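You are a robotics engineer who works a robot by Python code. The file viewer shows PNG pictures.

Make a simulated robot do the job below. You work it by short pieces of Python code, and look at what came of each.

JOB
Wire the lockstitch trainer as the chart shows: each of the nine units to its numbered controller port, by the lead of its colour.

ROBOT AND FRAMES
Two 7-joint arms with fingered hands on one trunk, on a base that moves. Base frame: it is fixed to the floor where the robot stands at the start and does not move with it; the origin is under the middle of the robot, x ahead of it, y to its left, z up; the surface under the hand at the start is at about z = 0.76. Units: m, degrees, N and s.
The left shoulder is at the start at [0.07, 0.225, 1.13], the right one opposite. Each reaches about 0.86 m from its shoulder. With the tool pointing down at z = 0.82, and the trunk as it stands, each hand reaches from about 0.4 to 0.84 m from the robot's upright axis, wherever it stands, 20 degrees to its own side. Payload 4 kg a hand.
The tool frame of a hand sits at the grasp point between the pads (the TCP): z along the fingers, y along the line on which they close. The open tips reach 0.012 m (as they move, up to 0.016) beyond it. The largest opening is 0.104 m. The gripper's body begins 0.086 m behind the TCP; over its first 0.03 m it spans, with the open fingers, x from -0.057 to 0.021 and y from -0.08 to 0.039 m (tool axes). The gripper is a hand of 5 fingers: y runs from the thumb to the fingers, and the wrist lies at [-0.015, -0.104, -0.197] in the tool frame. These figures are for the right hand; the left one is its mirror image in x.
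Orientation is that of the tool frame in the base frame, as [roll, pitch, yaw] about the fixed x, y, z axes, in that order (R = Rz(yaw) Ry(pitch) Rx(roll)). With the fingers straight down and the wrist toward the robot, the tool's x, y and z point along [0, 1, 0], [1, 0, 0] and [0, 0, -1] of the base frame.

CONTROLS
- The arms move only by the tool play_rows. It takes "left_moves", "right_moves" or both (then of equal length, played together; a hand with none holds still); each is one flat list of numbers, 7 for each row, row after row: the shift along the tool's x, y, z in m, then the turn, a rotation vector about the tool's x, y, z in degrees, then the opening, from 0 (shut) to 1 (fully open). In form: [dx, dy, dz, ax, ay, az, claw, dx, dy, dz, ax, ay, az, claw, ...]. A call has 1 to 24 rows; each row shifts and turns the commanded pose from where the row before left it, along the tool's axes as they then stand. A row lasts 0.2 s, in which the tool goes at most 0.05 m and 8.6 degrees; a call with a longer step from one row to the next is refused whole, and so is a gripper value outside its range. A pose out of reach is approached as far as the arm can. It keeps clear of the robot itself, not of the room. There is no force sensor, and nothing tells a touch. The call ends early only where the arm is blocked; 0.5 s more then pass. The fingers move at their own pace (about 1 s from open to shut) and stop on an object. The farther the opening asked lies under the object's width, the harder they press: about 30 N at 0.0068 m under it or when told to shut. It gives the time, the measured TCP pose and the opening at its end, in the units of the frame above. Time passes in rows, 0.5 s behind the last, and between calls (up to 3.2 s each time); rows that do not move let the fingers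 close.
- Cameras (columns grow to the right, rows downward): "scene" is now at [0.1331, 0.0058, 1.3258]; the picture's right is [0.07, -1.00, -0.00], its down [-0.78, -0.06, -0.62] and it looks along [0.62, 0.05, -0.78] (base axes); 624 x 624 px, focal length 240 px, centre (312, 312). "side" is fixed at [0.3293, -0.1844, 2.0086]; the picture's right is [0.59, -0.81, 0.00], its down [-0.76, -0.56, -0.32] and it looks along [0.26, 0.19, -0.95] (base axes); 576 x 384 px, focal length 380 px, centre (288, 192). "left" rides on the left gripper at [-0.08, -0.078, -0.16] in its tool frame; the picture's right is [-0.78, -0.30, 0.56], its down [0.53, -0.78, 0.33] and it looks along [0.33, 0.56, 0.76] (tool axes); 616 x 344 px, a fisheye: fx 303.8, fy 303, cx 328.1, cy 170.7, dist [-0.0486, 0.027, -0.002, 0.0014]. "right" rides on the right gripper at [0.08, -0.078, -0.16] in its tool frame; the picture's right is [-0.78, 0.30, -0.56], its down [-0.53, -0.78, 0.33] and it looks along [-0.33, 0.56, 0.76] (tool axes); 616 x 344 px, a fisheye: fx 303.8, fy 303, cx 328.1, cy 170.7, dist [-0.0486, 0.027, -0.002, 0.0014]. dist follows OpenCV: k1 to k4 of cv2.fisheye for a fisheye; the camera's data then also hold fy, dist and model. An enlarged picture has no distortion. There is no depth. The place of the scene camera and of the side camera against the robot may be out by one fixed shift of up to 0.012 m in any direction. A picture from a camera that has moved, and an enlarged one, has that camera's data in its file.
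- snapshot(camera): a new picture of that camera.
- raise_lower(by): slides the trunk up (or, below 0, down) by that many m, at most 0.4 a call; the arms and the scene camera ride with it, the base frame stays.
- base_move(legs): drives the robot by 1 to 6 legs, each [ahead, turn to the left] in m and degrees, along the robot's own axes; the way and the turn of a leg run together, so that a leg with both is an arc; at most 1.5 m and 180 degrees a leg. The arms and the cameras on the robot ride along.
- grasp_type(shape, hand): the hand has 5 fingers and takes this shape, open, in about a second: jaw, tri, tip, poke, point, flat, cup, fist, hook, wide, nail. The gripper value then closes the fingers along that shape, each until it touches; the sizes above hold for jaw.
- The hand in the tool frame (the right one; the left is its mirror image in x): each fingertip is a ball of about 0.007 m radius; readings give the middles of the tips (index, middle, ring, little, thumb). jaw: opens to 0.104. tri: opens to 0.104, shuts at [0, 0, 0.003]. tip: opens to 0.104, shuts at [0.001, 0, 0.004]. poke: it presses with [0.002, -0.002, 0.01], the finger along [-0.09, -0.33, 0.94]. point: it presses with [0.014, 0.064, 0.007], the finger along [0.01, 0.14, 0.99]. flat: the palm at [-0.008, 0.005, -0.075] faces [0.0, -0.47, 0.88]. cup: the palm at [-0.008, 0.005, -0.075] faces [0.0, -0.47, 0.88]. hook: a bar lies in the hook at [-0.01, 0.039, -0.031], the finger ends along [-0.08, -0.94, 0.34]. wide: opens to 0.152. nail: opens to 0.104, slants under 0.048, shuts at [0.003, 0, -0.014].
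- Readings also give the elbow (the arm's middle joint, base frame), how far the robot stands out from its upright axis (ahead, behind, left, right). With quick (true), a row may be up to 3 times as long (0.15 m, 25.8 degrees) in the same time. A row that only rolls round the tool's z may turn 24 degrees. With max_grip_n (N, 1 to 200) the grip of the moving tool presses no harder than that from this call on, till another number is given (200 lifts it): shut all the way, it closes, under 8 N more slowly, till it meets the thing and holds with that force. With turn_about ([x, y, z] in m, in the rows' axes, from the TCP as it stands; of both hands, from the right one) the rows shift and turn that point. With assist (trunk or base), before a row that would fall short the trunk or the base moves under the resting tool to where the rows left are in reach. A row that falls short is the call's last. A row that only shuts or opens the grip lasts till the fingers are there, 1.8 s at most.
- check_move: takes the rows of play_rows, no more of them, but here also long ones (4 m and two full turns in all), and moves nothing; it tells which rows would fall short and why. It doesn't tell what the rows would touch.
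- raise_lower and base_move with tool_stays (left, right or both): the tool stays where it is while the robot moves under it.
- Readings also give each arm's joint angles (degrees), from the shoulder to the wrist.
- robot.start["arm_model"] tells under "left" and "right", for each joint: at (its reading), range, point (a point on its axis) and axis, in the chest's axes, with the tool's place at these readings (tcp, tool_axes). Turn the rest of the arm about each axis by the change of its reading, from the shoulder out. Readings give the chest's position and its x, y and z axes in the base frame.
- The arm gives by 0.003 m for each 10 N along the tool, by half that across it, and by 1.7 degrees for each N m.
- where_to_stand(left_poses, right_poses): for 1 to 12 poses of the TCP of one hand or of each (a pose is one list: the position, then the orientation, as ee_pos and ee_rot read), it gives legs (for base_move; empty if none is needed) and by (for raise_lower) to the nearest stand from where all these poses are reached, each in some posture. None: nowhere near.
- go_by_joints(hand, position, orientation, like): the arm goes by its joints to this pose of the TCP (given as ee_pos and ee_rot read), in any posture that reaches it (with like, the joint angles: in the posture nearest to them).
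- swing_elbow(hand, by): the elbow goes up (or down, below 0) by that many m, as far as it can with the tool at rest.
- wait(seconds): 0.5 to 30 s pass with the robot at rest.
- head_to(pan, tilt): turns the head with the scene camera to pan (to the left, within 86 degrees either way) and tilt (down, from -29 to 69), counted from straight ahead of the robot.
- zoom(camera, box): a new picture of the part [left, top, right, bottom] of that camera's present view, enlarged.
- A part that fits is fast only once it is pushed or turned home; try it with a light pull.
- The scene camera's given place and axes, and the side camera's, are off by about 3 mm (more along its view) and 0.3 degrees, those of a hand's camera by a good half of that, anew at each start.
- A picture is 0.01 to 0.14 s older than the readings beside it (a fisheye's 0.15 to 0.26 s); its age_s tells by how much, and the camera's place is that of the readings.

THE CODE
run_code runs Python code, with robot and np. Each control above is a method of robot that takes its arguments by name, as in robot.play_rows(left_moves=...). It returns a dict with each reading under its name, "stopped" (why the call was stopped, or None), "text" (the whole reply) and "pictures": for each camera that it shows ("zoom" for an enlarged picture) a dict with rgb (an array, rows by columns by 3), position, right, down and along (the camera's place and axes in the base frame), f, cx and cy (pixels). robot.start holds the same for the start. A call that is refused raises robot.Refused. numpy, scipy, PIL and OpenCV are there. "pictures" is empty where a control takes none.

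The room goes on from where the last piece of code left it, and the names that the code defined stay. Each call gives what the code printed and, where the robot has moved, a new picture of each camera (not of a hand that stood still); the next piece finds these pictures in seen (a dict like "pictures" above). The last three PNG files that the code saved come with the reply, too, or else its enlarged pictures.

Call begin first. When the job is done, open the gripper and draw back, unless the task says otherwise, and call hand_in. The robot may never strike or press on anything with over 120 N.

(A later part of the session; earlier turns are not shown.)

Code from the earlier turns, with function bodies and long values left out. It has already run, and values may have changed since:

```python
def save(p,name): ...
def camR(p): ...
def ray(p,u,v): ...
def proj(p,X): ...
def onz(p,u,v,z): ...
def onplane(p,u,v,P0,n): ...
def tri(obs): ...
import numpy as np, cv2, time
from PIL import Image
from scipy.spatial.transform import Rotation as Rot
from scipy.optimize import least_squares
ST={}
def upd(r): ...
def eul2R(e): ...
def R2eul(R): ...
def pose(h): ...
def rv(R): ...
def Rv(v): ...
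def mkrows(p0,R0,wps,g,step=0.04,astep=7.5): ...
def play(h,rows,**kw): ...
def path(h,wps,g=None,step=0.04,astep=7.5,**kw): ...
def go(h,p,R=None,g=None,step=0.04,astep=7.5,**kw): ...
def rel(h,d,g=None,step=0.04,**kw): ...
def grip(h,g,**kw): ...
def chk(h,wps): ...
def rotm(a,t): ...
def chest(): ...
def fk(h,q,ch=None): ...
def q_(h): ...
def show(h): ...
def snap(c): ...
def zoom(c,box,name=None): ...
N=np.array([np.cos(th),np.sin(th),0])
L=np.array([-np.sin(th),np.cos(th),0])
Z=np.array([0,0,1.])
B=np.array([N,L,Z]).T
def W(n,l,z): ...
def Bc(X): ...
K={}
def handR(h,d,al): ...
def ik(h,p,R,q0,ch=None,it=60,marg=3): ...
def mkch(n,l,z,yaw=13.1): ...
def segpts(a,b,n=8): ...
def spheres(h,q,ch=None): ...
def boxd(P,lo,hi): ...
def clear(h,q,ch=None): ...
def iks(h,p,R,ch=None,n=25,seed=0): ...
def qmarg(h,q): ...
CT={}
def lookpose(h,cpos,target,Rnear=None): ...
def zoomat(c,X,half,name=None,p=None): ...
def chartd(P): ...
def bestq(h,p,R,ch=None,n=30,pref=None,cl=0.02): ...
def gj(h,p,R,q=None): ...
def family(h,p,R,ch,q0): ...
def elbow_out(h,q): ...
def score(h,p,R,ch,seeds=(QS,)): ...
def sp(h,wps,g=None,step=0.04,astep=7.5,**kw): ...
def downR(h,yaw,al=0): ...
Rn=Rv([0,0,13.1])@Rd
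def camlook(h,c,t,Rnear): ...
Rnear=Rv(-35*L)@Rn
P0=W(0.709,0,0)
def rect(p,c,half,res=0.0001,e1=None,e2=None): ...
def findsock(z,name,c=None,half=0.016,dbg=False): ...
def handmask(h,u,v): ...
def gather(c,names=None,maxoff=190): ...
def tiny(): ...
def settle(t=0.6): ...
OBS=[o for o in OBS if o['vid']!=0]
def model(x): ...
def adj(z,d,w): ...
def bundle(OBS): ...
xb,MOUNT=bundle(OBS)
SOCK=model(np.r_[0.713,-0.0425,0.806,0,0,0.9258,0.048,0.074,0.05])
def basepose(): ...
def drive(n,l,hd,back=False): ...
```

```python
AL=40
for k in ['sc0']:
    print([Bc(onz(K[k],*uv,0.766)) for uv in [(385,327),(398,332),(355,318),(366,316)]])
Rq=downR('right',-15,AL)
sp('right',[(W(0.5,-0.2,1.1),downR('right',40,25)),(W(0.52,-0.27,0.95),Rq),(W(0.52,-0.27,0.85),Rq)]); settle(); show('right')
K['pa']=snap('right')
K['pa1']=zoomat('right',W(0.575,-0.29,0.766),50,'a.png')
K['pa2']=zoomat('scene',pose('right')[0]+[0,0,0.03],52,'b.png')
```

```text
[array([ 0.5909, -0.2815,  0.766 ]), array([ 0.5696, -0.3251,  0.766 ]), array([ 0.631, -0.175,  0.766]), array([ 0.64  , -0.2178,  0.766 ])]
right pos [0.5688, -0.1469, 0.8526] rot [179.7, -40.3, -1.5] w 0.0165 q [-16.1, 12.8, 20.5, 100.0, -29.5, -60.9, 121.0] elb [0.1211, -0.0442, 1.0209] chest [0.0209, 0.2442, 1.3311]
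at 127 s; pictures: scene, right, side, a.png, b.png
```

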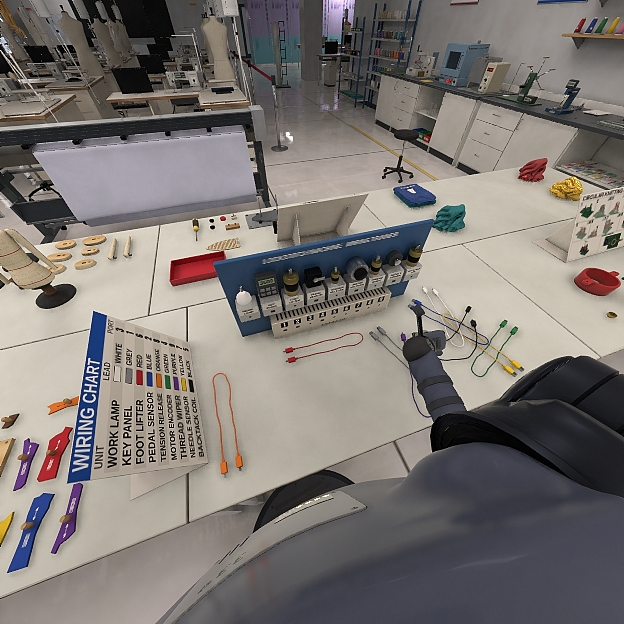

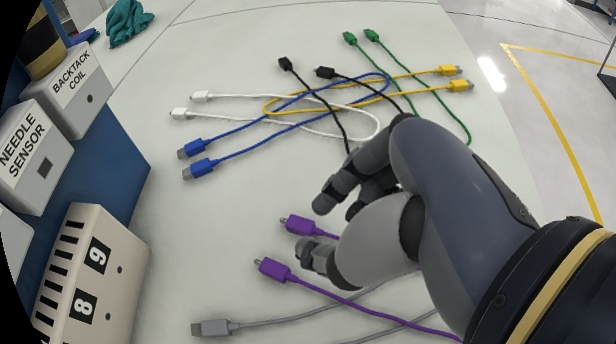

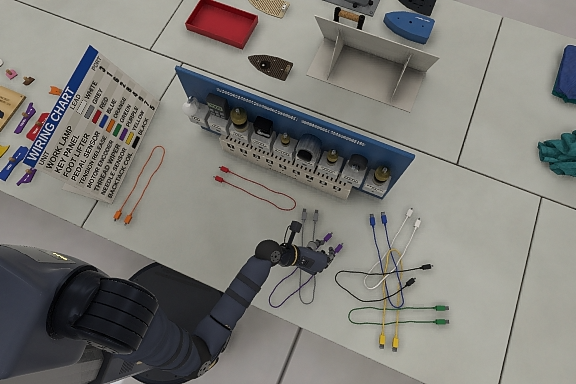

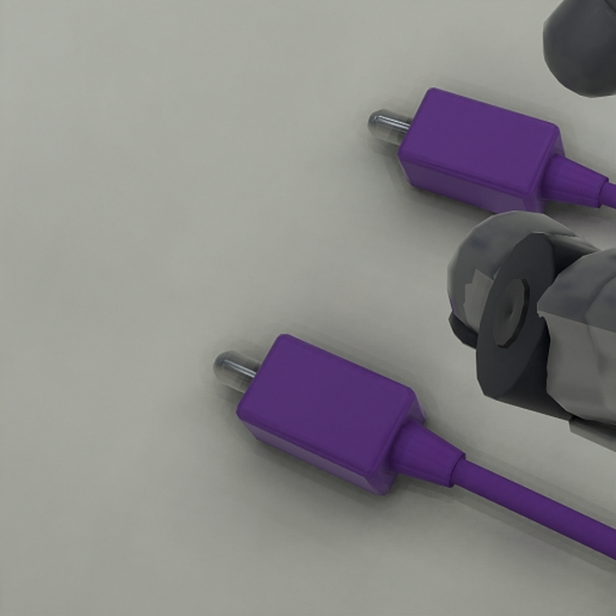

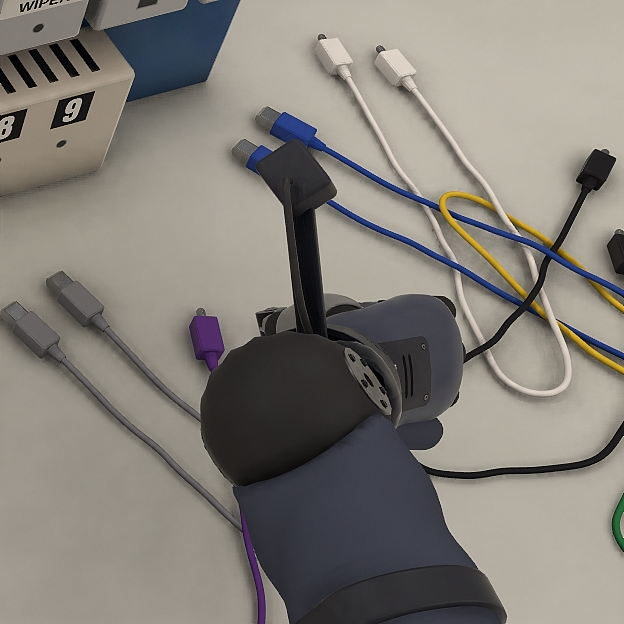

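```python
lib4=r'''
DIM=dict(R=dict(L=0.0225,W=0.0165,H=0.013,r=0.0009,pl=0.0105,pr=0.0024,bl=0.011,b0=0.0042,b1=0.0027),
         F=dict(L=0.026,W=0.017,H=0.012,r=0.0012,pl=0.012,tw=0.0125,th=0.008,bl=0.011,b0=0.0042,b1=0.0027))
KIND=dict(white='R',grey='F',red='R',blue='F',orange='R',green='F',purple='R',yellow='F',black='R')
def unit(v): return v/np.linalg.norm(v,axis=-1,keepdims=True)
def boxsil(c,cen,hs,r,ns=9,tag=0):
    P=[];Nn=[]; hs=np.array(hs)-r
    for a in range(3):
        i,j=[k for k in range(3) if k!=a]
        for si in(1,-1):
            for sj in(1,-1):
                for t in np.linspace(-.85,.85,ns):
                    p=np.zeros(3);p[a]=t*hs[a];p[i]=si*hs[i];p[j]=sj*hs[j];p=p+cen; v=c-p
                    if (v[i]*si)*(v[j]*sj)>=0: continue
                    e=np.zeros(3);e[a]=1;n=unit(np.cross(e,v))
                    if n[i]*si+n[j]*sj<0:n=-n
                    P.append(p+r*n);Nn.append(n)
    return P,Nn
def raybox(c,P,cen,hs,front=True):
    D=P-c; D=np.where(np.abs(D)<1e-12,1e-12,D); t1=(cen-hs-c)/D; t2=(cen+hs-c)/D
    tn=np.minimum(t1,t2).max(1); tf=np.maximum(t1,t2).min(1); return (tn<tf)&((tn<1) if front else True)
def raycap(c,P,a,b,r,front=False):
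    D=P-c; Ln=np.linalg.norm(D,axis=1); D=D/Ln[:,None]; hit=np.zeros(len(P),bool)
    for t in np.linspace(0,1,8):
        q=a+(b-a)*t-c; s=D@q; h=np.linalg.norm(q-s[:,None]*D,axis=1)<r
        hit|=h&((s<Ln) if front else True)
    return hit
def sil(kind,c,D=None):
    D=DIM[kind] if D is None else D; hs=np.array([D['L'],D['W'],D['H']])/2; ex=np.array([1.,0,0]); x0=hs[0]
    P,Nn=boxsil(c,np.zeros(3),hs,D['r']); P=np.array(P);Nn=np.array(Nn)
    keep=~raycap(c,P,-ex*x0,-ex*(x0+D['bl']+0.01),D['b0']+0.0003)
    if kind=='R':
        keep&=~raycap(c,P,ex*x0,ex*(x0+D['pl']-D['pr']),D['pr']+0.0003,True); Q=[];M=[]
        for t in np.linspace(0.1,0.95,6):
            p=ex*(x0+t*(D['pl']-D['pr'])); n=unit(np.cross(ex,c-p))
            for s in(1,-1): Q.append(p+s*n*D['pr']);M.append(s*n)
        p=ex*(x0+D['pl']-D['pr']); n=unit(np.cross(ex,c-p)); m=unit(np.cross(c-p,n)); m*=np.sign(m[0])
        for a in np.radians(np.linspace(-70,70,9)): w=m*np.cos(a)+n*np.sin(a); Q.append(p+w*D['pr']);M.append(w)
    else:
        cen=ex*(x0+D['pl']/2); th=np.array([D['pl'],D['tw'],D['th']])/2
        keep&=~raybox(c,P,cen,th+0.0003); Q,M=boxsil(c,cen,th,0.0002,ns=7)
    Q=np.array(Q);M=np.array(M); k2=~raybox(c,Q,np.zeros(3),hs+0.0004,False)
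    Bt=[];Bm=[]
    for t in np.linspace(0.2,0.9,4):
        p=-ex*(x0+t*D['bl']); n=unit(np.cross(ex,c-p))
        for s in(1,-1): Bt.append(p+s*n*(D['b0']+(D['b1']-D['b0'])*t));Bm.append(s*n)
    Bt=np.array(Bt);Bm=np.array(Bm);k3=~raybox(c,Bt,np.zeros(3),hs+0.0004,False)
    return np.vstack([P[keep],Q[k2],Bt[k3]]),np.vstack([Nn[keep],M[k2],Bm[k3]]),np.r_[np.zeros(keep.sum()),np.ones(k2.sum()),np.full(k3.sum(),2)]
def feat(z):
    if '_f' not in z:
        lab=cv2.cvtColor(z['rgb'].astype(np.float32)/255,cv2.COLOR_RGB2Lab); z['_f']=cv2.GaussianBlur(lab,(0,0),1.0)
    return z['_f']
def edges(z,kind,t,R,rng,D=None,occ=()):
    c=R.T@(z['position']-t); P,Nn,tag=sil(kind,c,D); X=t+P@R.T
    k=np.ones(len(X),bool)
    for a,b,r in occ: k&=~raycap(z['position'],X,a,b,r,True)
    uv=proj(z,X); n2=proj(z,X+1e-4*Nn@R.T)-uv; ppm=np.linalg.norm(n2,axis=1)/1e-4; n2=unit(n2)
    H,Wd=z['rgb'].shape[:2]; k&=(uv[:,0]>3)&(uv[:,0]<Wd-3)&(uv[:,1]>3)&(uv[:,1]<H-3)
    P,tag,uv,n2,ppm=P[k],tag[k],uv[k],n2[k],ppm[k]
    if len(P)==0: return None
    r=max(3,rng*np.median(ppm)); s=np.arange(-np.ceil(r)-2,np.ceil(r)+2.1,0.5); F=feat(z); t2=np.c_[-n2[:,1],n2[:,0]]; V=0
    for o in(-2,0,2):
        S=(uv[:,None]+o*t2[:,None]+s[None,:,None]*n2[:,None]).astype(np.float32); V=V+cv2.remap(F,S[...,0],S[...,1],cv2.INTER_LINEAR,borderMode=cv2.BORDER_REPLICATE)/3
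    G=V[:,4:]-V[:,:-4]; G=np.sqrt(G[...,0]**2+2*(G[...,1]**2+G[...,2]**2)); s=s[2:-2]
    Gw=np.sqrt(G)*np.exp(-0.5*(s/(0.9*r))**2); Gw[:,1:-1]*=(G[:,1:-1]>=G[:,2:])&(G[:,1:-1]>=G[:,:-2]); Gw[:,0]=Gw[:,-1]=0
    i=Gw.argmax(1); ar=np.arange(len(i)); i=np.clip(i,1,len(s)-2); g=G[ar,i]; den=G[ar,i-1]-2*g+G[ar,i+1]
    off=s[i]+0.25*np.clip((G[ar,i-1]-G[ar,i+1])/np.where(np.abs(den)<1e-6,-1e-6,den),-1,1)
    w=np.clip((g-1.5)/5,0,1)*(Gw[ar,i]>0)
    return dict(P=P,tag=tag,e=uv+off[:,None]*n2,n=n2,w=w,ppm=ppm)
def fitplug(zs,kind,t,R,sig,rngs=(0.003,0.002,0.0012,0.0007,0.0005),occ=(),D=None,tagw=(1,1,0.4)):
    """sig: prior sd (3 transl. along world axes in m, 3 rot about plug axes in deg)"""
    t0,R0=np.array(t,float),R; x=np.zeros(6); sig=np.array(sig,float)
    for rng in rngs:
        t=t0+x[:3]*sig[:3]; R=R0@Rv(x[3:]*sig[3:]); E=[edges(z,kind,t,R,rng,D,occ) for z in zs]
        def f(x):
            t=t0+x[:3]*sig[:3]; R=R0@Rv(x[3:]*sig[3:]); r=[]
            for z,e in zip(zs,E):
                if e is None: continue
                d=((proj(z,t+e['P']@R.T)-e['e'])*e['n']).sum(1)/e['ppm']; sc=max(rng/4,0.00012)
                r.append(np.sign(d)*np.sqrt(np.log1p((d/sc)**2))*e['w']*np.array(tagw)[e['tag'].astype(int)]*sc/0.0003)
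            return np.concatenate(r+[x])
        x=least_squares(f,x).x
    t=t0+x[:3]*sig[:3]; R=R0@Rv(x[3:]*sig[3:]); q=[]
    for z in zs:
        e=edges(z,kind,t,R,0.0007,D,occ)
        if e is None: q.append((0,0)); continue
        d=((proj(z,t+e['P']@R.T)-e['e'])*e['n']).sum(1)/e['ppm']; q.append((int(((np.abs(d)<0.00025)&(e['w']>0.3)).sum()),len(d)))
    return t,R,q
def overlay(z,kind,t,R,marks=(),occ=(),D=None):
    im=np.ascontiguousarray(z['rgb']).copy()
    if kind:
        P,_,_=sil(kind,R.T@(z['position']-t),D); X=t+P@R.T; k=np.ones(len(X),bool)
        for a,b,r in occ: k&=~raycap(z['position'],X,a,b,r,True)
        for u,v in proj(z,X[k]): cv2.circle(im,(int(u*16),int(v*16)),22,(0,255,255),-1,cv2.LINE_AA,4)
    for X in marks:
        u,v=proj(z,X); cv2.drawMarker(im,(int(round(u)),int(round(v))),(255,0,255),cv2.MARKER_CROSS,14,1)
    return im
def crop(im,uv,half,size=420):
    u,v=uv; M=np.array([[size/(2*half),0,size/2-u*size/(2*half)],[0,size/(2*half),size/2-v*size/(2*half)]]); return cv2.warpAffine(im,M,(size,size),flags=cv2.INTER_AREA if half*2>size else cv2.INTER_CUBIC)
def sheet(ims,name='a.png'):
    H=max(i.shape[0] for i in ims); Image.fromarray(np.hstack([np.pad(i,((0,H-i.shape[0]),(0,4),(0,0))) for i in ims])).save(name)
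def yawR(y): return Rv([0,0,y+13.1])
def pyaw(R): 
    d=Bc(R[:,0]); return np.degrees(np.arctan2(d[1],d[0]))
def ppr(R):
    e=Rot.from_matrix(B.T@R).as_euler('xyz',degrees=True); return np.round([e[2],-e[1],e[0]],1)
'''
open('lib4.py','w').write(lib4); exec(lib4)
z=K['pa1']
c=[onz(z,*uv,0.773) for uv in [(237,410),(282,332),(414,388),(374,478)]]
print([np.linalg.norm(c[i]-c[(i+1)%4]) for i in range(4)],Bc(np.mean(c,0)))
K['pa3']=zoom('right',[180,290,260,344],'b.png')
sp('right',[(W(0.50,-0.25,0.85),downR('right',50,10))]); settle()
K['pb1']=zoomat('right',W(0.585,-0.29,0.766),50); K['pb2']=zoomat('right',W(0.635,-0.2,0.766),50)
sheet([K['pb1']['rgb'],K['pb2']['rgb']])
```

```text
[np.float64(0.013835859456650014), np.float64(0.02481626464849154), np.float64(0.01478279476295112), np.float64(0.025788118024442197)] [ 0.5709 -0.2668  0.773 ]
at 130 s; pictures: scene, right, side, b.png, a.png
```

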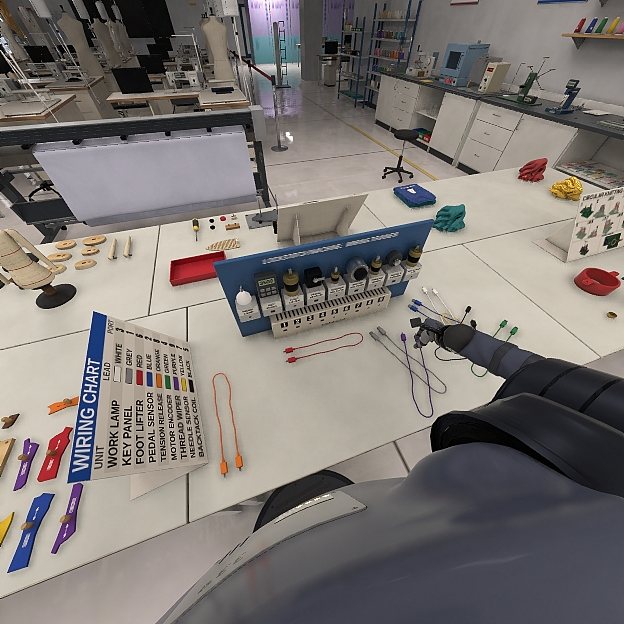

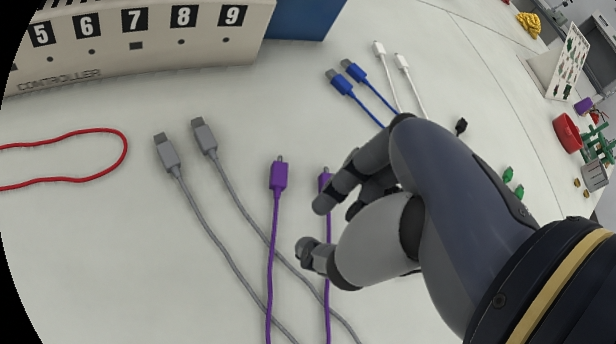

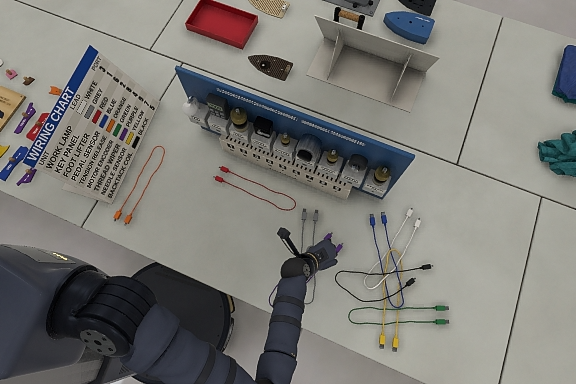

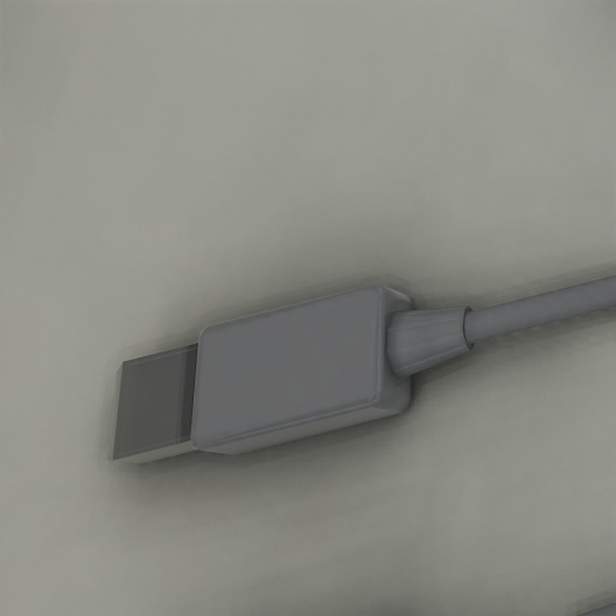

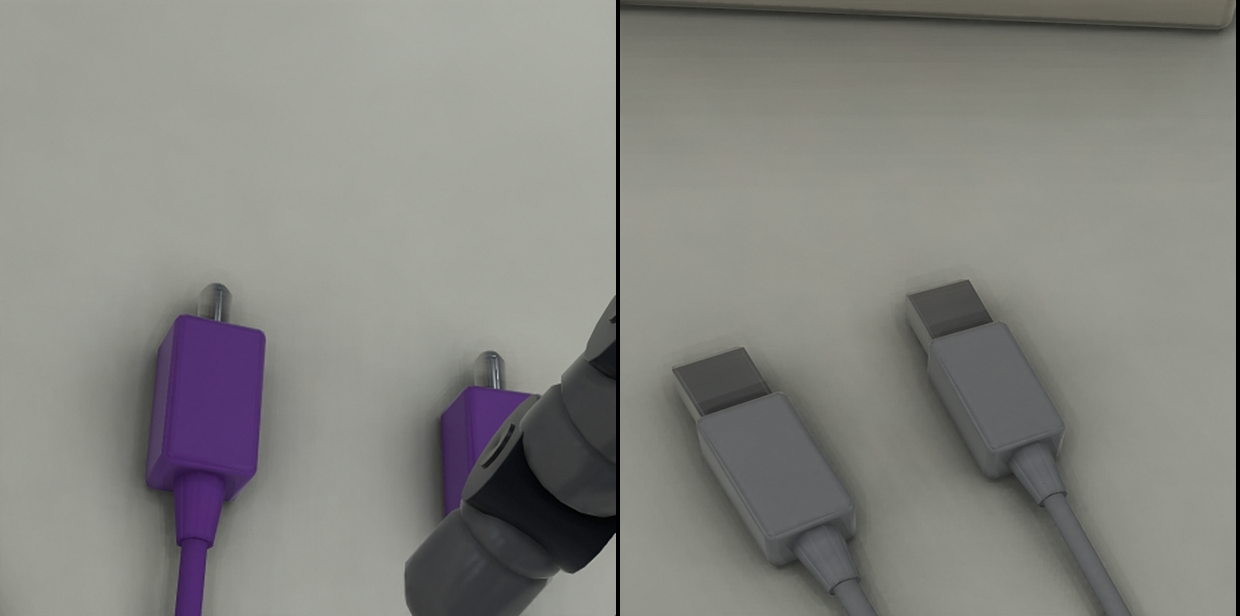

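```python
def corr(z,cam):
    m=MOUNT.get(cam); return adj(z,m[:3]/1000,m[3:]) if m is not None else z
za,zb=corr(K['pa1'],'right'),corr(K['pb1'],'right'); zc_,zd=corr(K['pa3'],'right'),corr(K['pb2'],'right')
def f(x):
    Lb,Wb,Hb,pl,bl=x[4:9]; R=yawR(x[3]); r=[]
    for z,o,pts in [(za,np.zeros(3),[((1,1,1),(235,411)),((1,-1,1),(281,331)),((-1,-1,1),(416,388)),((-1,1,1),(374,480)),((-1,1,-1),(386,496)),('p',(232,368)),('b',(457,470))]),
                (zb,x[9:12],[((1,1,1),(177,313)),((1,-1,1),(267,332)),((-1,-1,1),(257,474)),((-1,1,1),(160,458)),((-1,1,-1),(146,487)),((-1,-1,-1),(235,501)),('p',(216,301)),('b',(195,543))])]:
        for s,uv in pts:
            P=np.array([Lb/2+pl,0,0]) if s=='p' else np.array([-Lb/2-bl,0,0]) if s=='b' else np.array(s)*[Lb,Wb,Hb]/2
            r+=list(proj(z,x[:3]+o+R@P)-uv)
    return np.r_[r,x[9:12]/0.0005,(x[2]-x[6]/2-0.76)/0.0005]
s=least_squares(f,np.r_[W(0.57,-0.268,0.767),-15,.025,.015,.014,.007,.011,0,0,0],x_scale='jac'); xr=s.x; print(Bc(xr[:3]),xr[3:],np.abs(s.fun).max())
def f2(x):
    Lb,Wb,Hb,pl,tw,th,bl=x[4:11]; R=yawR(x[3]); r=[]
    for z,o,pts in [(zc_,np.zeros(3),[((1,1,1),(190,448)),((1,-1,1),(200,328)),((-1,-1,1),(382,283)),((-1,1,1),(378,405)),((-1,1,-1),(411,411)),((-1,-1,-1),(413,296)),(('t',1,1),(112,460)),(('t',-1,1),(122,362)),(('t',1,-1),(138,464)),('b',(468,327))]),
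                (zd,x[11:14],[((1,1,1),(77,418)),((1,-1,1),(164,390)),((-1,-1,1),(235,508)),((-1,1,1),(144,541)),((-1,1,-1),(154,569)),((-1,-1,-1),(239,536)),(('t',1,1),(52,369)),(('t',-1,1),(124,347)),(('t',1,-1),(59,391)),('b',(226,586))])]:
        for s,uv in pts:
            P=np.array([-Lb/2-bl,0,0]) if s=='b' else np.array([Lb/2+pl,s[1]*tw/2,s[2]*th/2]) if s[0]=='t' else np.array(s)*[Lb,Wb,Hb]/2
            r+=list(proj(z,x[:3]+o+R@P)-uv)
    return np.r_[r,x[11:14]/0.0005,(x[2]-x[6]/2-0.76)/0.0005]
s=least_squares(f2,np.r_[W(0.61,-0.165,0.767),25,.025,.015,.012,.012,.012,.008,.011,0,0,0],x_scale='jac'); xf=s.x; print(Bc(xf[:3]),xf[3:],np.abs(s.fun).max())
DIM['R'].update(L=xr[4],W=xr[5],H=xr[6],pl=xr[7]+0.0027,pr=0.0027,bl=xr[8]); DIM['F'].update(L=xf[4],W=xf[5],H=xf[6],pl=xf[7],tw=xf[8],th=xf[9],bl=xf[10])
ims=[]
for z,k,x in [(za,'R',xr),(zb,'R',xr),(zc_,'F',xf),(zd,'F',xf)]:
    t,R,q=fitplug([z],k,x[:3],yawR(x[3]),[.003,.003,.001,1,1,5]); print(Bc(t),ppr(R),q)
    ims.append(crop(overlay(z,k,t,R),proj(z,t),190,380))
sheet(ims)
```

```text
[ 0.5687 -0.2672  0.7657] [-21.3411   0.0254   0.0147   0.011    0.0068   0.0103   0.001   -0.0003   0.0006] 2.9217421156664614
[ 0.6159 -0.2047  0.7679] [15.528   0.0252  0.0145  0.0122  0.0118  0.0116  0.0074  0.0103 -0.0174  0.034  -0.0031] 67.97759800046036
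[ 0.5691 -0.2673  0.7658] [-21.2  -0.3   0.5] [(52, 70)]
[ 0.5701 -0.2681  0.7659] [-21.1  -0.3   0.5] [(48, 67)]
[ 0.6164 -0.2048  0.7681] [14.4 -0.3  0.1] [(50, 77)]
[ 0.6173 -0.205   0.7682] [14.7 -0.1  0.3] [(56, 78)]
at 130 s; pictures: a.png
```

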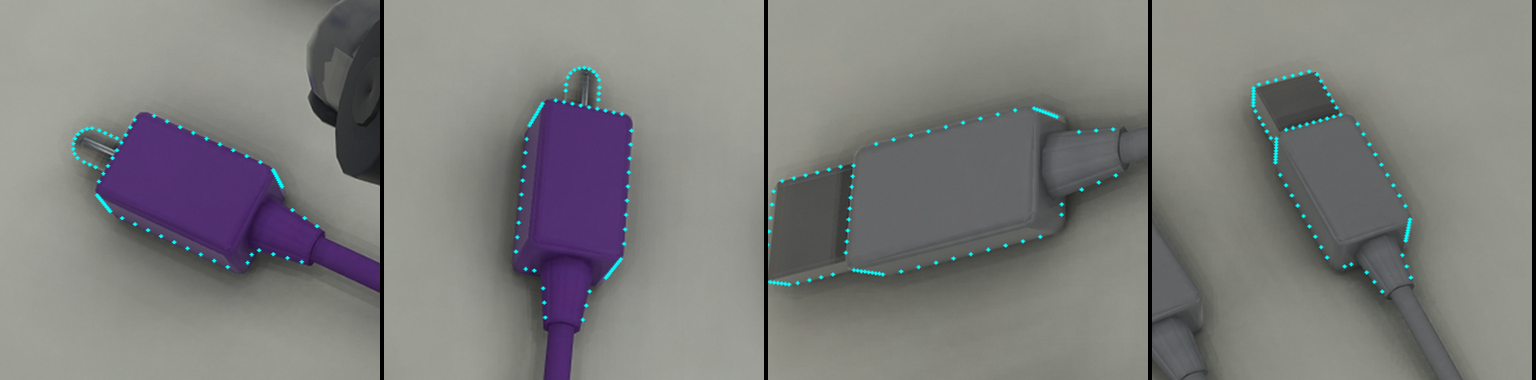

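```python
from scipy.optimize import minimize
def dimfit(kind,items,keys):
    D0=dict(DIM[kind])
    for rnd in range(3):
        items=[(z,)+fitplug([z],kind,t,R,[.003,.003,.0003,.3,.3,5],rngs=(0.001,0.0006),D=D0)[:2] for z,t,R in items]
        E=[edges(z,kind,t,R,0.0007,D0) for z,t,R in items]; Js=[];rs=[]
        for ii,((z,t,R),e) in enumerate(zip(items,E)):
            c=R.T@(z['position']-t); d0=((proj(z,t+e['P']@R.T)-e['e'])*e['n']).sum(1)/e['ppm']; J=np.zeros((len(d0),len(keys)+3*len(items)))
            for j,k in enumerate(keys):
                D1=dict(D0);D1[k]+=2e-5; P1=sil(kind,c,D1)[0]; idx=np.linalg.norm(e['P'][:,None]-P1[None],axis=2).argmin(1)
                J[:,j]=np.clip((((proj(z,t+P1[idx]@R.T)-e['e'])*e['n']).sum(1)/e['ppm']-d0)/2e-5,-2,2)
            for j,dP in enumerate([np.array([1e-5,0,0]),np.array([0,1e-5,0]),np.cross([0,0,1e-3],e['P'])]):
                J[:,len(keys)+3*ii+j]=(((proj(z,t+(e['P']+dP)@R.T)-e['e'])*e['n']).sum(1)/e['ppm']-d0)/1e-5
            w=e['w']/np.sqrt(1+(d0/0.0003)**2); Js.append(J*w[:,None]); rs.append(d0*w)
        J=np.vstack(Js);r=np.concatenate(rs); dx=-np.linalg.solve(J.T@J+0.02*np.eye(J.shape[1]),J.T@r)
        for j,k in enumerate(keys): D0[k]+=dx[j]
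        print({k:round(D0[k]*1000,2) for k in keys},np.sqrt(np.mean(r**2))*1000)
    return D0,items
ze,zf_=corr(K['black1'],'right'),corr(K['blue1'],'right')
DR,itR=dimfit('R',[(za,W(0.5691,-0.2673,0.766),yawR(-21.2)),(zb,W(0.570,-0.268,0.766),yawR(-21.2)),(za,onz(za,482,160,0.766),yawR(-27))][:2],['L','W','H','pl','pr','b0','b1'])
tl=onz(zd,157,474,0.766); print(Bc(tl))
DF,itF=dimfit('F',[(zc_,W(0.6164,-0.2048,0.7681),yawR(14.4)),(zd,W(0.6173,-0.205,0.7682),yawR(14.7)),(zd,tl,yawR(15))],['L','W','H','pl','tw','th','b0','b1'])
sheet([crop(overlay(z,'R',t,R,D=DR),proj(z,t),190,380) for z,t,R in itR]+[crop(overlay(z,'F',t,R,D=DF),proj(z,t),210,380) for z,t,R in (itF[0],itF[2])])
```

```text
{'L': np.float64(25.29), 'W': np.float64(14.64), 'H': np.float64(13.17), 'pl': np.float64(9.91), 'pr': np.float64(2.56), 'b0': np.float64(4.18), 'b1': np.float64(2.82)} 0.1312232859170268
{'L': np.float64(25.26), 'W': np.float64(14.64), 'H': np.float64(13.33), 'pl': np.float64(9.97), 'pr': np.float64(2.52), 'b0': np.float64(4.18), 'b1': np.float64(2.76)} 0.04788129465268428
{'L': np.float64(25.26), 'W': np.float64(14.64), 'H': np.float64(13.33), 'pl': np.float64(9.97), 'pr': np.float64(2.51), 'b0': np.float64(4.18), 'b1': np.float64(2.75)} 0.0439975206672453
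[ 0.607  -0.1673  0.766 ]
{'L': np.float64(25.21), 'W': np.float64(14.6), 'H': np.float64(12.38), 'pl': np.float64(11.12), 'tw': np.float64(11.69), 'th': np.float64(8.08), 'b0': np.float64(4.21), 'b1': np.float64(2.74)} 0.10355841233208447
{'L': np.float64(25.29), 'W': np.float64(14.7), 'H': np.float64(12.33), 'pl': np.float64(10.91), 'tw': np.float64(11.55), 'th': np.float64(8.71), 'b0': np.float64(4.24), 'b1': np.float64(2.72)} 0.0633663456436063
{'L': np.float64(25.32), 'W': np.float64(14.73), 'H': np.float64(12.43), 'pl': np.float64(10.83), 'tw': np.float64(11.45), 'th': np.float64(9.07), 'b0': np.float64(4.25), 'b1': np.float64(2.72)} 0.058243568475569905
at 130 s; pictures: a.png
```

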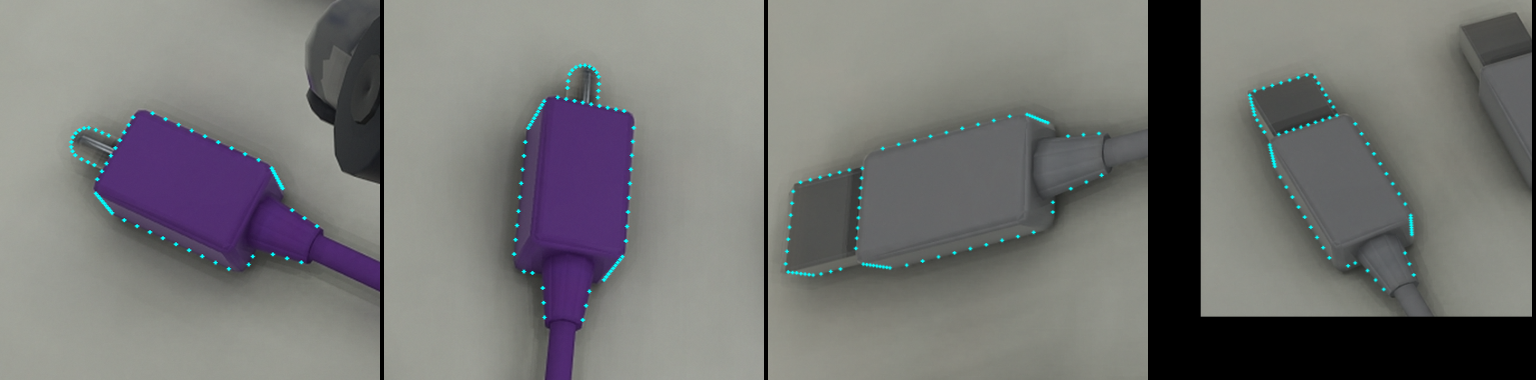

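```python
DIM['R']=DR; DF.update(th=0.008,pl=0.0112,H=0.0128); DIM['F']=DF
def camposes(h,c,t,off=(0,0),rolls=range(0,360,15)):
    c=W(*c); t=W(*t); a=unit(t-c); out=[]
    loc=unit(np.array([off[0]/303,off[1]/303,1.])); ax=np.cross(loc,[0,0,1.]); s=np.linalg.norm(ax)
    Ro=rotm(ax/s,np.arcsin(s)) if s>1e-9 else np.eye(3)
    r0=unit(np.cross(a,Z)); C0=np.array([r0,np.cross(a,r0),a]).T
    for ro in rolls:
        R=C0@Rv([0,0,ro])@Ro@CT[h][1].T; out.append((ro,c-R@CT[h][0],R))
    return out
def bestcam(h,c,t,off=(0,0),verbose=True):
    res=[]
    for ro,p,R in camposes(h,c,t,off):
        m,q=score(h,p,R,None,seeds=(q_(h),np.array([30,50,-50,100,30,-20,40.])))
        if q is not None and p[2]>0.83: res.append((m,ro,p,R,q))
    res.sort(key=lambda x:-x[0])
    if verbose:
        for m,ro,p,R,q in res[:6]: print(ro,int(m),Bc(p),np.round(q),np.round(clear(h,q),2))
    return res
res=bestcam('left',(0.50,0.30,0.93),(0.71,-0.17,0.82),off=(30,-20))
tiny()
```

```text
120 37 [0.6118 0.1392 0.9265] [  62.   14. -106.   81.  -47.   -2.   28.] [0.02 0.11 0.14]
135 36 [0.6027 0.1332 0.9345] [  63.   14. -110.   85.  -33.  -10.    1.] [0.02 0.13 0.14]
105 36 [0.6185 0.1446 0.916 ] [  64.   13. -109.   75.   21.    8.  -23.] [0.02 0.1  0.14]
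150 34 [0.5917 0.1271 0.9395] [  63.   13. -113.   87.  -34.  -18.  -12.] [0.02 0.14 0.14]
210 30 [0.5449 0.1093 0.9262] [ 11.   8. -57.  81.  58.  -7. 137.] [0.05 0.17 0.09]
225 30 [0.5365 0.108  0.9157] [ 19.  11. -70.  76.  49.   7. 142.] [0.02 0.17 0.08]
at 130 s; pictures: t.png
```

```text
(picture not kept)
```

```python
res=bestcam('left',(0.47,0.31,0.93),(0.70,-0.19,0.81),off=(30,-20),verbose=False)
for m,ro,p,R,q in res:
    if ro in(120,150,180,210): print(ro,int(m),Bc(p),np.round(q),np.round(clear('left',q),2),np.linalg.norm(rv(pose('left')[1].T@R)))
m,ro,p,R,q=[r for r in res if r[1]==180][0]
wp=[(W(0.47,0.35,1.2),Rv([0,0,-40])@pose('left')[1]),(p+[0,0,0.2],R),(p,R)]
print(chk('left',wp))
tiny()
```

```text
120 34 [0.5836 0.1504 0.9257] [  65.   17. -112.   88.  -45.   -9.   29.] [0.02 0.14 0.14] 153.6307185978451
180 33 [0.5392 0.1269 0.9386] [  18.   15.  -66.   93.   13.  -18. -138.] [0.02 0.19 0.13] 164.24212998070945
210 31 [0.517  0.1198 0.9254] [  5.   9. -54.  87.  53.  -9. 137.] [0.07 0.2  0.09] 143.64896956157955
150 28 [0.5636 0.1381 0.9387] [  15.   10.  -53.   94.   42.  -32. -143.] [0.02 0.17 0.14] 174.59959458784706
every row is in reach
left fingertips at the last pose, as now bent (base frame): [[0.499, 0.231, 0.921], [0.45, 0.258, 0.938], [0.436, 0.251, 0.947], [0.425, 0.245, 0.952], [0.499, 0.257, 0.961]]
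at 130 s; pictures: scene, side, t.png
```

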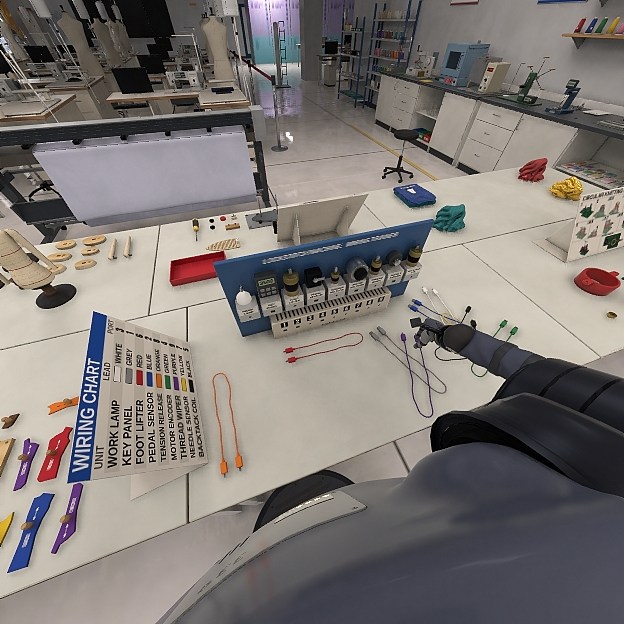

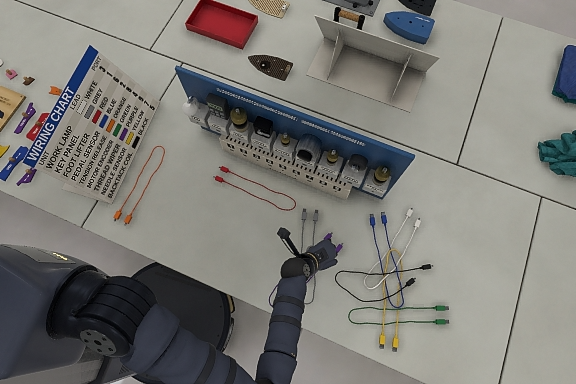

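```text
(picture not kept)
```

```python
sp('left',wp[:2]); show('left'); print(clear('left',q_('left')),Bc(ST['left_elbow']))
qq,ok=ik('left',p,R,q_('left')); print(qq,ok,clear('left',qq))
if ok and min(clear('left',qq))>0.0:
    sp('left',[(p+[0,0,0.1],R)]); print(clear('left',q_('left')))
    if min(clear('left',q_('left')))>0.02: sp('left',[(p,R)]); print(clear('left',q_('left')))
settle(); show('left'); tiny()
```

```text
left pos [0.4969, 0.2444, 1.1398] rot [-76.2, -29.5, -119.7] w 0.0316 q [93.8, 12.4, -120.2, 121.2, -10.3, -45.9, -39.9] elb [0.3014, 0.6407, 1.336] chest [0.0216, 0.2438, 1.3278]
(np.float64(0.1535730960088233), np.float64(0.20313819627688684), np.float64(0.32783661103093703)) [0.4388 0.5557 1.336 ]
[  63.9674    9.8494 -125.5261   94.1069  -43.2389  -39.7242  -29.7243] True (np.float64(0.005385634454504712), np.float64(0.19370599765765187), np.float64(0.1259288246226238))
(np.float64(0.07603979322906118), np.float64(0.19356445147032084), np.float64(0.2277606063291329))
(np.float64(-0.012887456637802275), np.float64(0.19490364083647285), np.float64(0.12587046310736075))
left pos [0.4947, 0.2457, 0.9383] rot [-76.3, -29.6, -119.4] w 0.0316 q [58.0, 13.2, -118.2, 93.9, -43.3, -35.3, -37.4] elb [0.2477, 0.6249, 1.1484] chest [0.0219, 0.2446, 1.3311]
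at 141 s; pictures: scene, left, side, t.png
```

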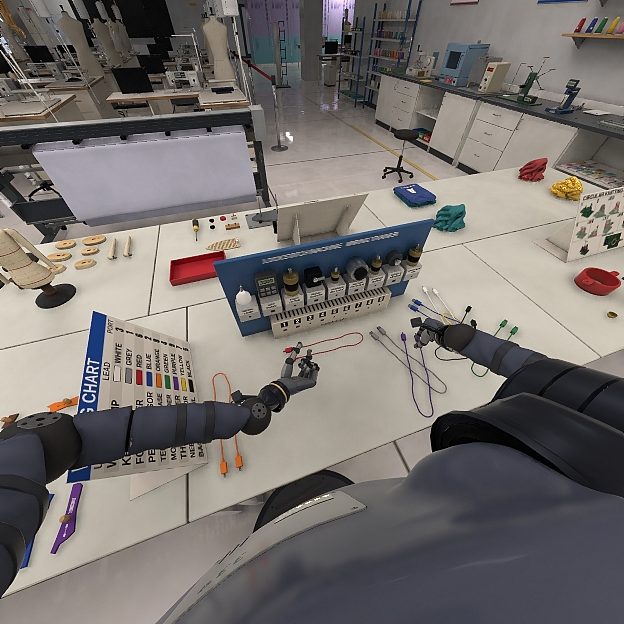

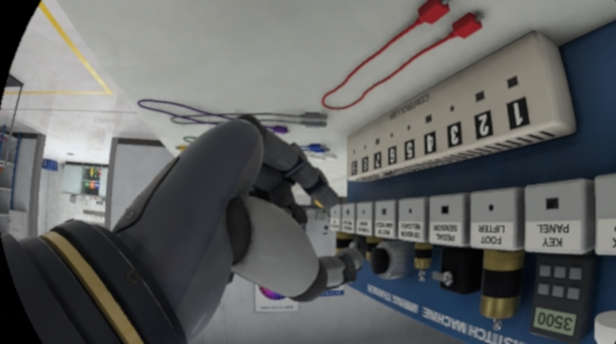

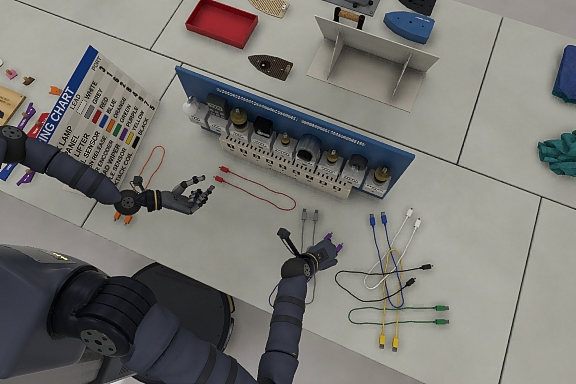

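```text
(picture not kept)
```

```python
def chartd(P):
    a=np.array([0.48,0.76]);b=np.array([0.63,1.04]);Q=P[:,[1,2]];t=np.clip((Q-a)@(b-a)/((b-a)@(b-a)),0,1)
    d=np.linalg.norm(Q-a-t[:,None]*(b-a),axis=1); dl=np.maximum(np.maximum(0.36-P[:,0],P[:,0]-0.80),0); return np.hypot(d,dl)
print(clear('left',q_('left')))
TZ=0.76
def pickpose(h,t,yaw,back=0.002,zb=0.0085,al=None):
    R=downR(h,yaw,AL if al is None else al); d=Rv([0,0,yaw])@N; c=np.array([t[0],t[1],TZ+zb])-back*d
    return c-R@np.array([0.001*(1 if h=='right' else -1),0,0.0034]),R
tp=W(0.5695,-0.2677,0.7667); pp,Rp=pickpose('right',tp,-21.2)
sp('right',[(pp+[0,0,0.06],Rp)],g=0.3); sp('right',[(pp+[0,0,0.012],Rp)],step=0.015); settle(); show('right'); print(Bc(pose('right')[0]-pp),ST['right_fingertips'])
z1=zoomat('right',tp,40); z2=zoomat('left',tp+W(-0.03,0,0.02),40)
sheet([z1['rgb'],z2['rgb'][::-1,::-1]])
```

```text
(np.float64(0.06996303766653209), np.float64(0.19519089626583044), np.float64(0.12650376587602155))
right pos [0.6098, -0.1292, 0.7818] rot [179.7, -40.2, -8.3] w 0.0296 q [-2.8, 11.0, 15.9, 77.1, -41.7, -58.3, 135.2] elb [0.1888, -0.01, 1.0089] chest [0.0216, 0.243, 1.3325]
[-0.0002  0.0019  0.0113] [[0.0003, 0.0224, 0.0041], [-0.0089, -0.0029, -0.0465], [-0.0256, -0.0068, -0.0548], [-0.0362, -0.0088, -0.0614], [0.0005, -0.0242, 0.0026]]
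at 146 s; pictures: scene, right, side, a.png
```

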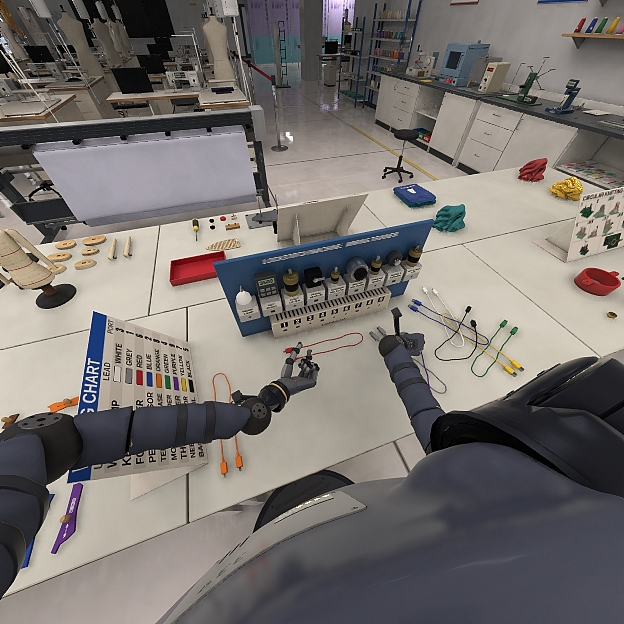

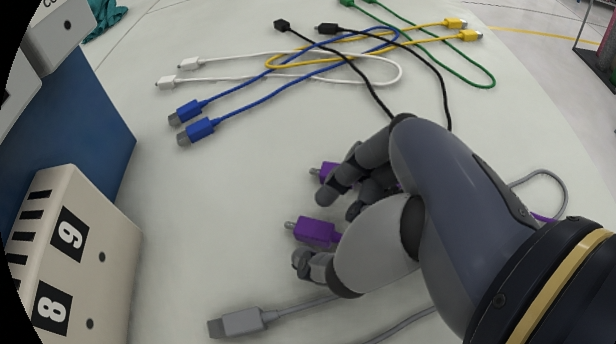

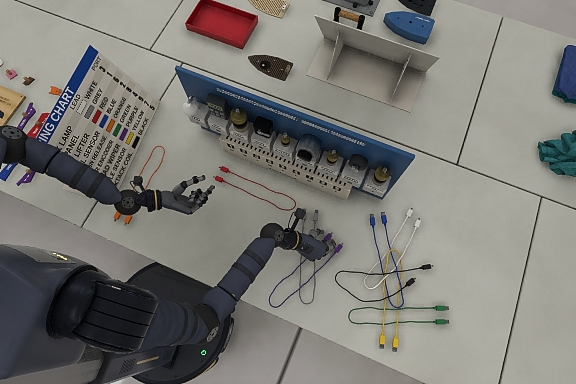

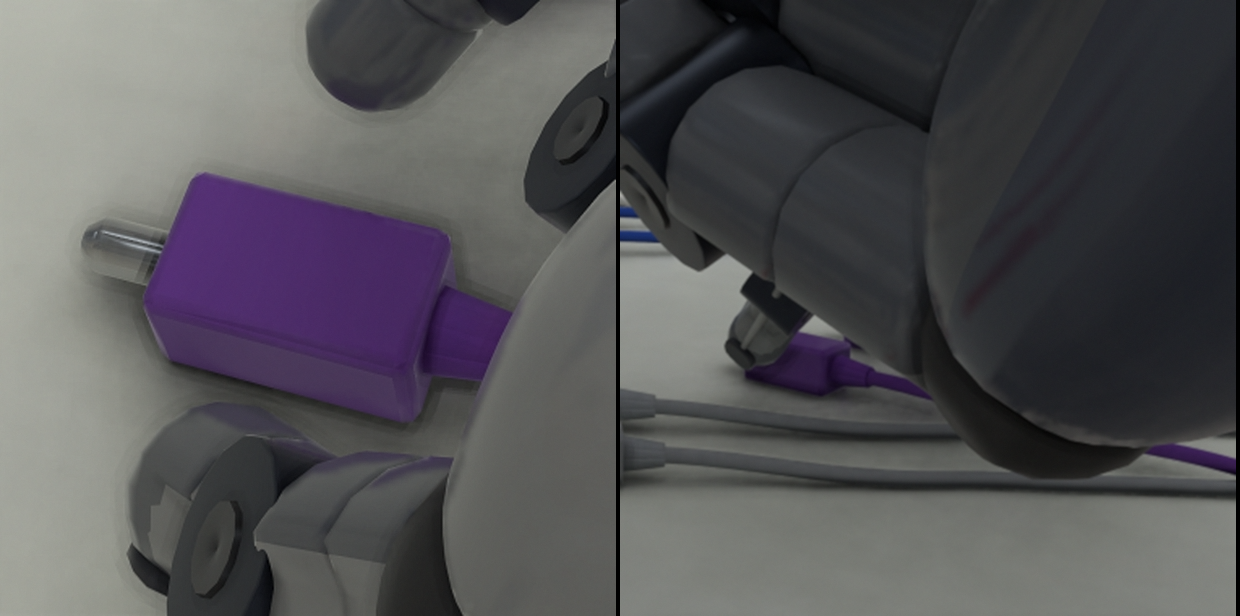

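```python
def tips(h):
    p,R=pose(h); return p+np.array(ST[h+'_fingertips'])@R.T
def occl(h):
    p,R=pose(h); T=tips(h); s=1 if h=='right' else -1
    return [(T[0],T[0]+R@np.array([0.002*s,0.012,-0.028]),0.0075),(T[4],T[4]+R@np.array([0.002*s,-0.012,-0.028]),0.009),(T[4]+R@np.array([0.002*s,-0.012,-0.045]),T[4]+R@np.array([0,-0.012,-0.07]),0.016)]
def aim(h,X,off,ro=None):
    p,R=pose(h); c=p+R@CT[h][0]; loc=unit(np.array([off[0]/303,off[1]/303,1.])); a=R@CT[h][1]@loc; b=unit(X-c)
    ax=np.cross(a,b); s=np.linalg.norm(ax); R2=rotm(ax/s,np.arcsin(s))@R; return c-R2@CT[h][0],R2
p,R=aim('left',tp,(70,-50)); sp('left',[(p,R)]); settle()
z1=corr(zoomat('right',tp,40),'right'); z2=zoomat('left',tp+W(-0.03,0,0.02),40)
t,Rt,q=fitplug([z1],'R',tp,yawR(-21.2),[.003,.003,.0005,.5,.5,5],occ=occl('right')); print(Bc(t),ppr(Rt),q)
sheet([overlay(z1,'R',t,Rt,marks=tips('right'),occ=occl('right')),overlay(z2,'R',t,Rt,marks=tips('right'))[::-1,::-1]])
```

```text
[ 0.5679 -0.2664  0.7668] [-21.5  -0.1  -0.1] [(52, 60)]
at 149 s; pictures: scene, left, side, a.png
```

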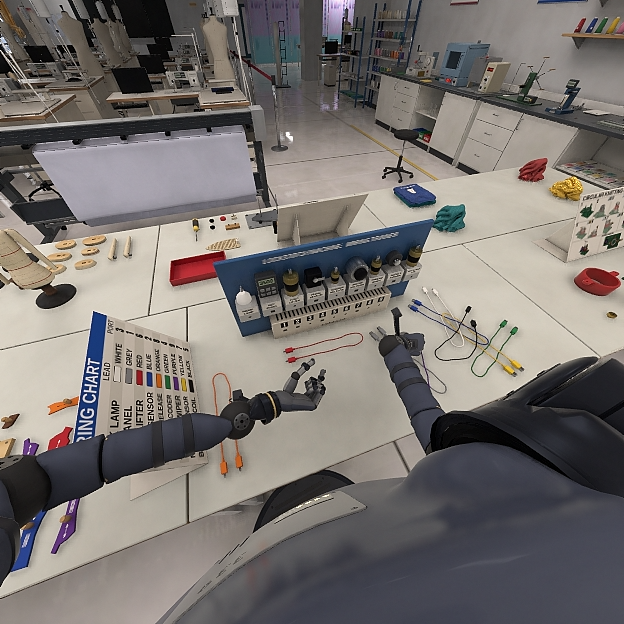

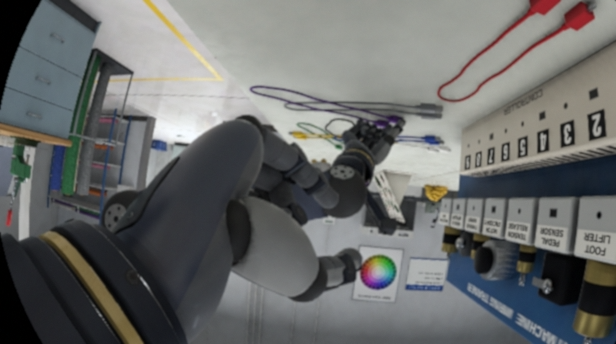

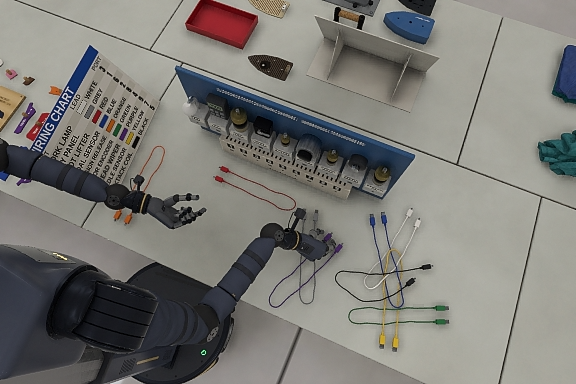

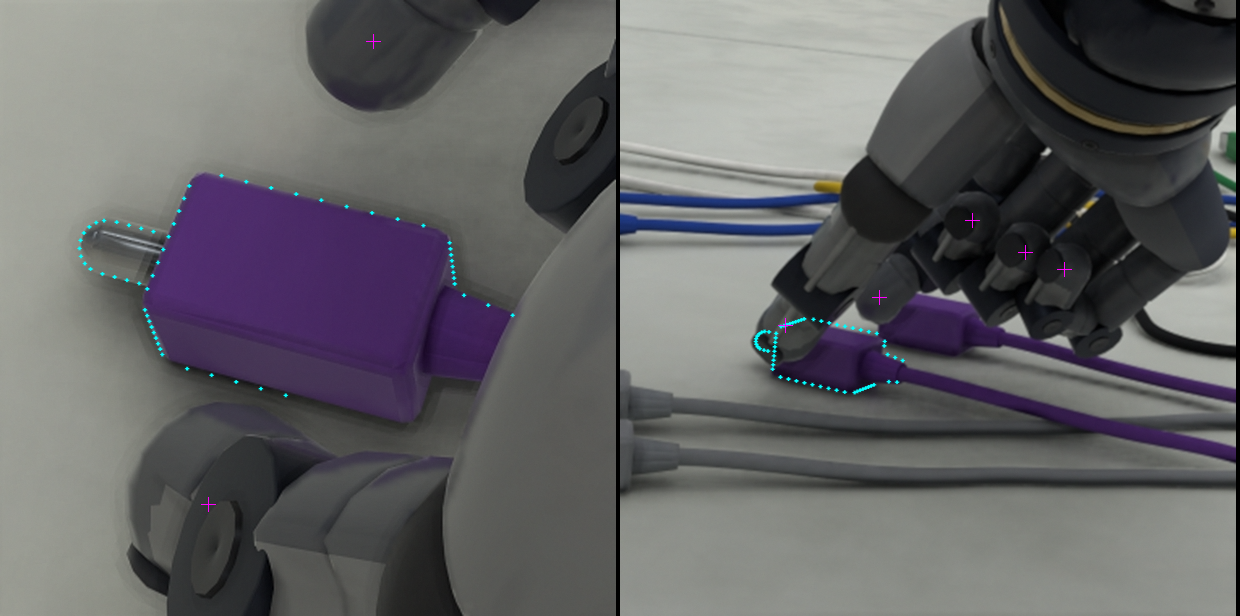

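```python
p,R=pose('right')
for y in [0.012,0.022,0.032]:
    for uv in [(470,359),(432,339)]:
        X=onplane(z2,615-uv[0],615-uv[1],p+R[:,1]*y,R[:,1]); print(y,uv,'tool',R.T@(X-p),'height',X[2]-TZ)
z3=zoomat('side',p,32); z4=zoomat('scene',p,52)
sheet([z3['rgb'],z4['rgb']])
```

```text
0.012 (470, 359) tool [-0.0542  0.012  -0.0404] height 0.01773859804694866
0.012 (432, 339) tool [-0.0434  0.012  -0.0353] height 0.020807322575441933
0.022 (470, 359) tool [-0.0527  0.022  -0.0351] height 0.014730085771413992
0.022 (432, 339) tool [-0.0417  0.022  -0.03  ] height 0.017859365268548144
0.032 (470, 359) tool [-0.0512  0.032  -0.0299] height 0.011721573495879212
0.032 (432, 339) tool [-0.04    0.032  -0.0246] height 0.014911407961654133
at 149 s; pictures: a.png
```

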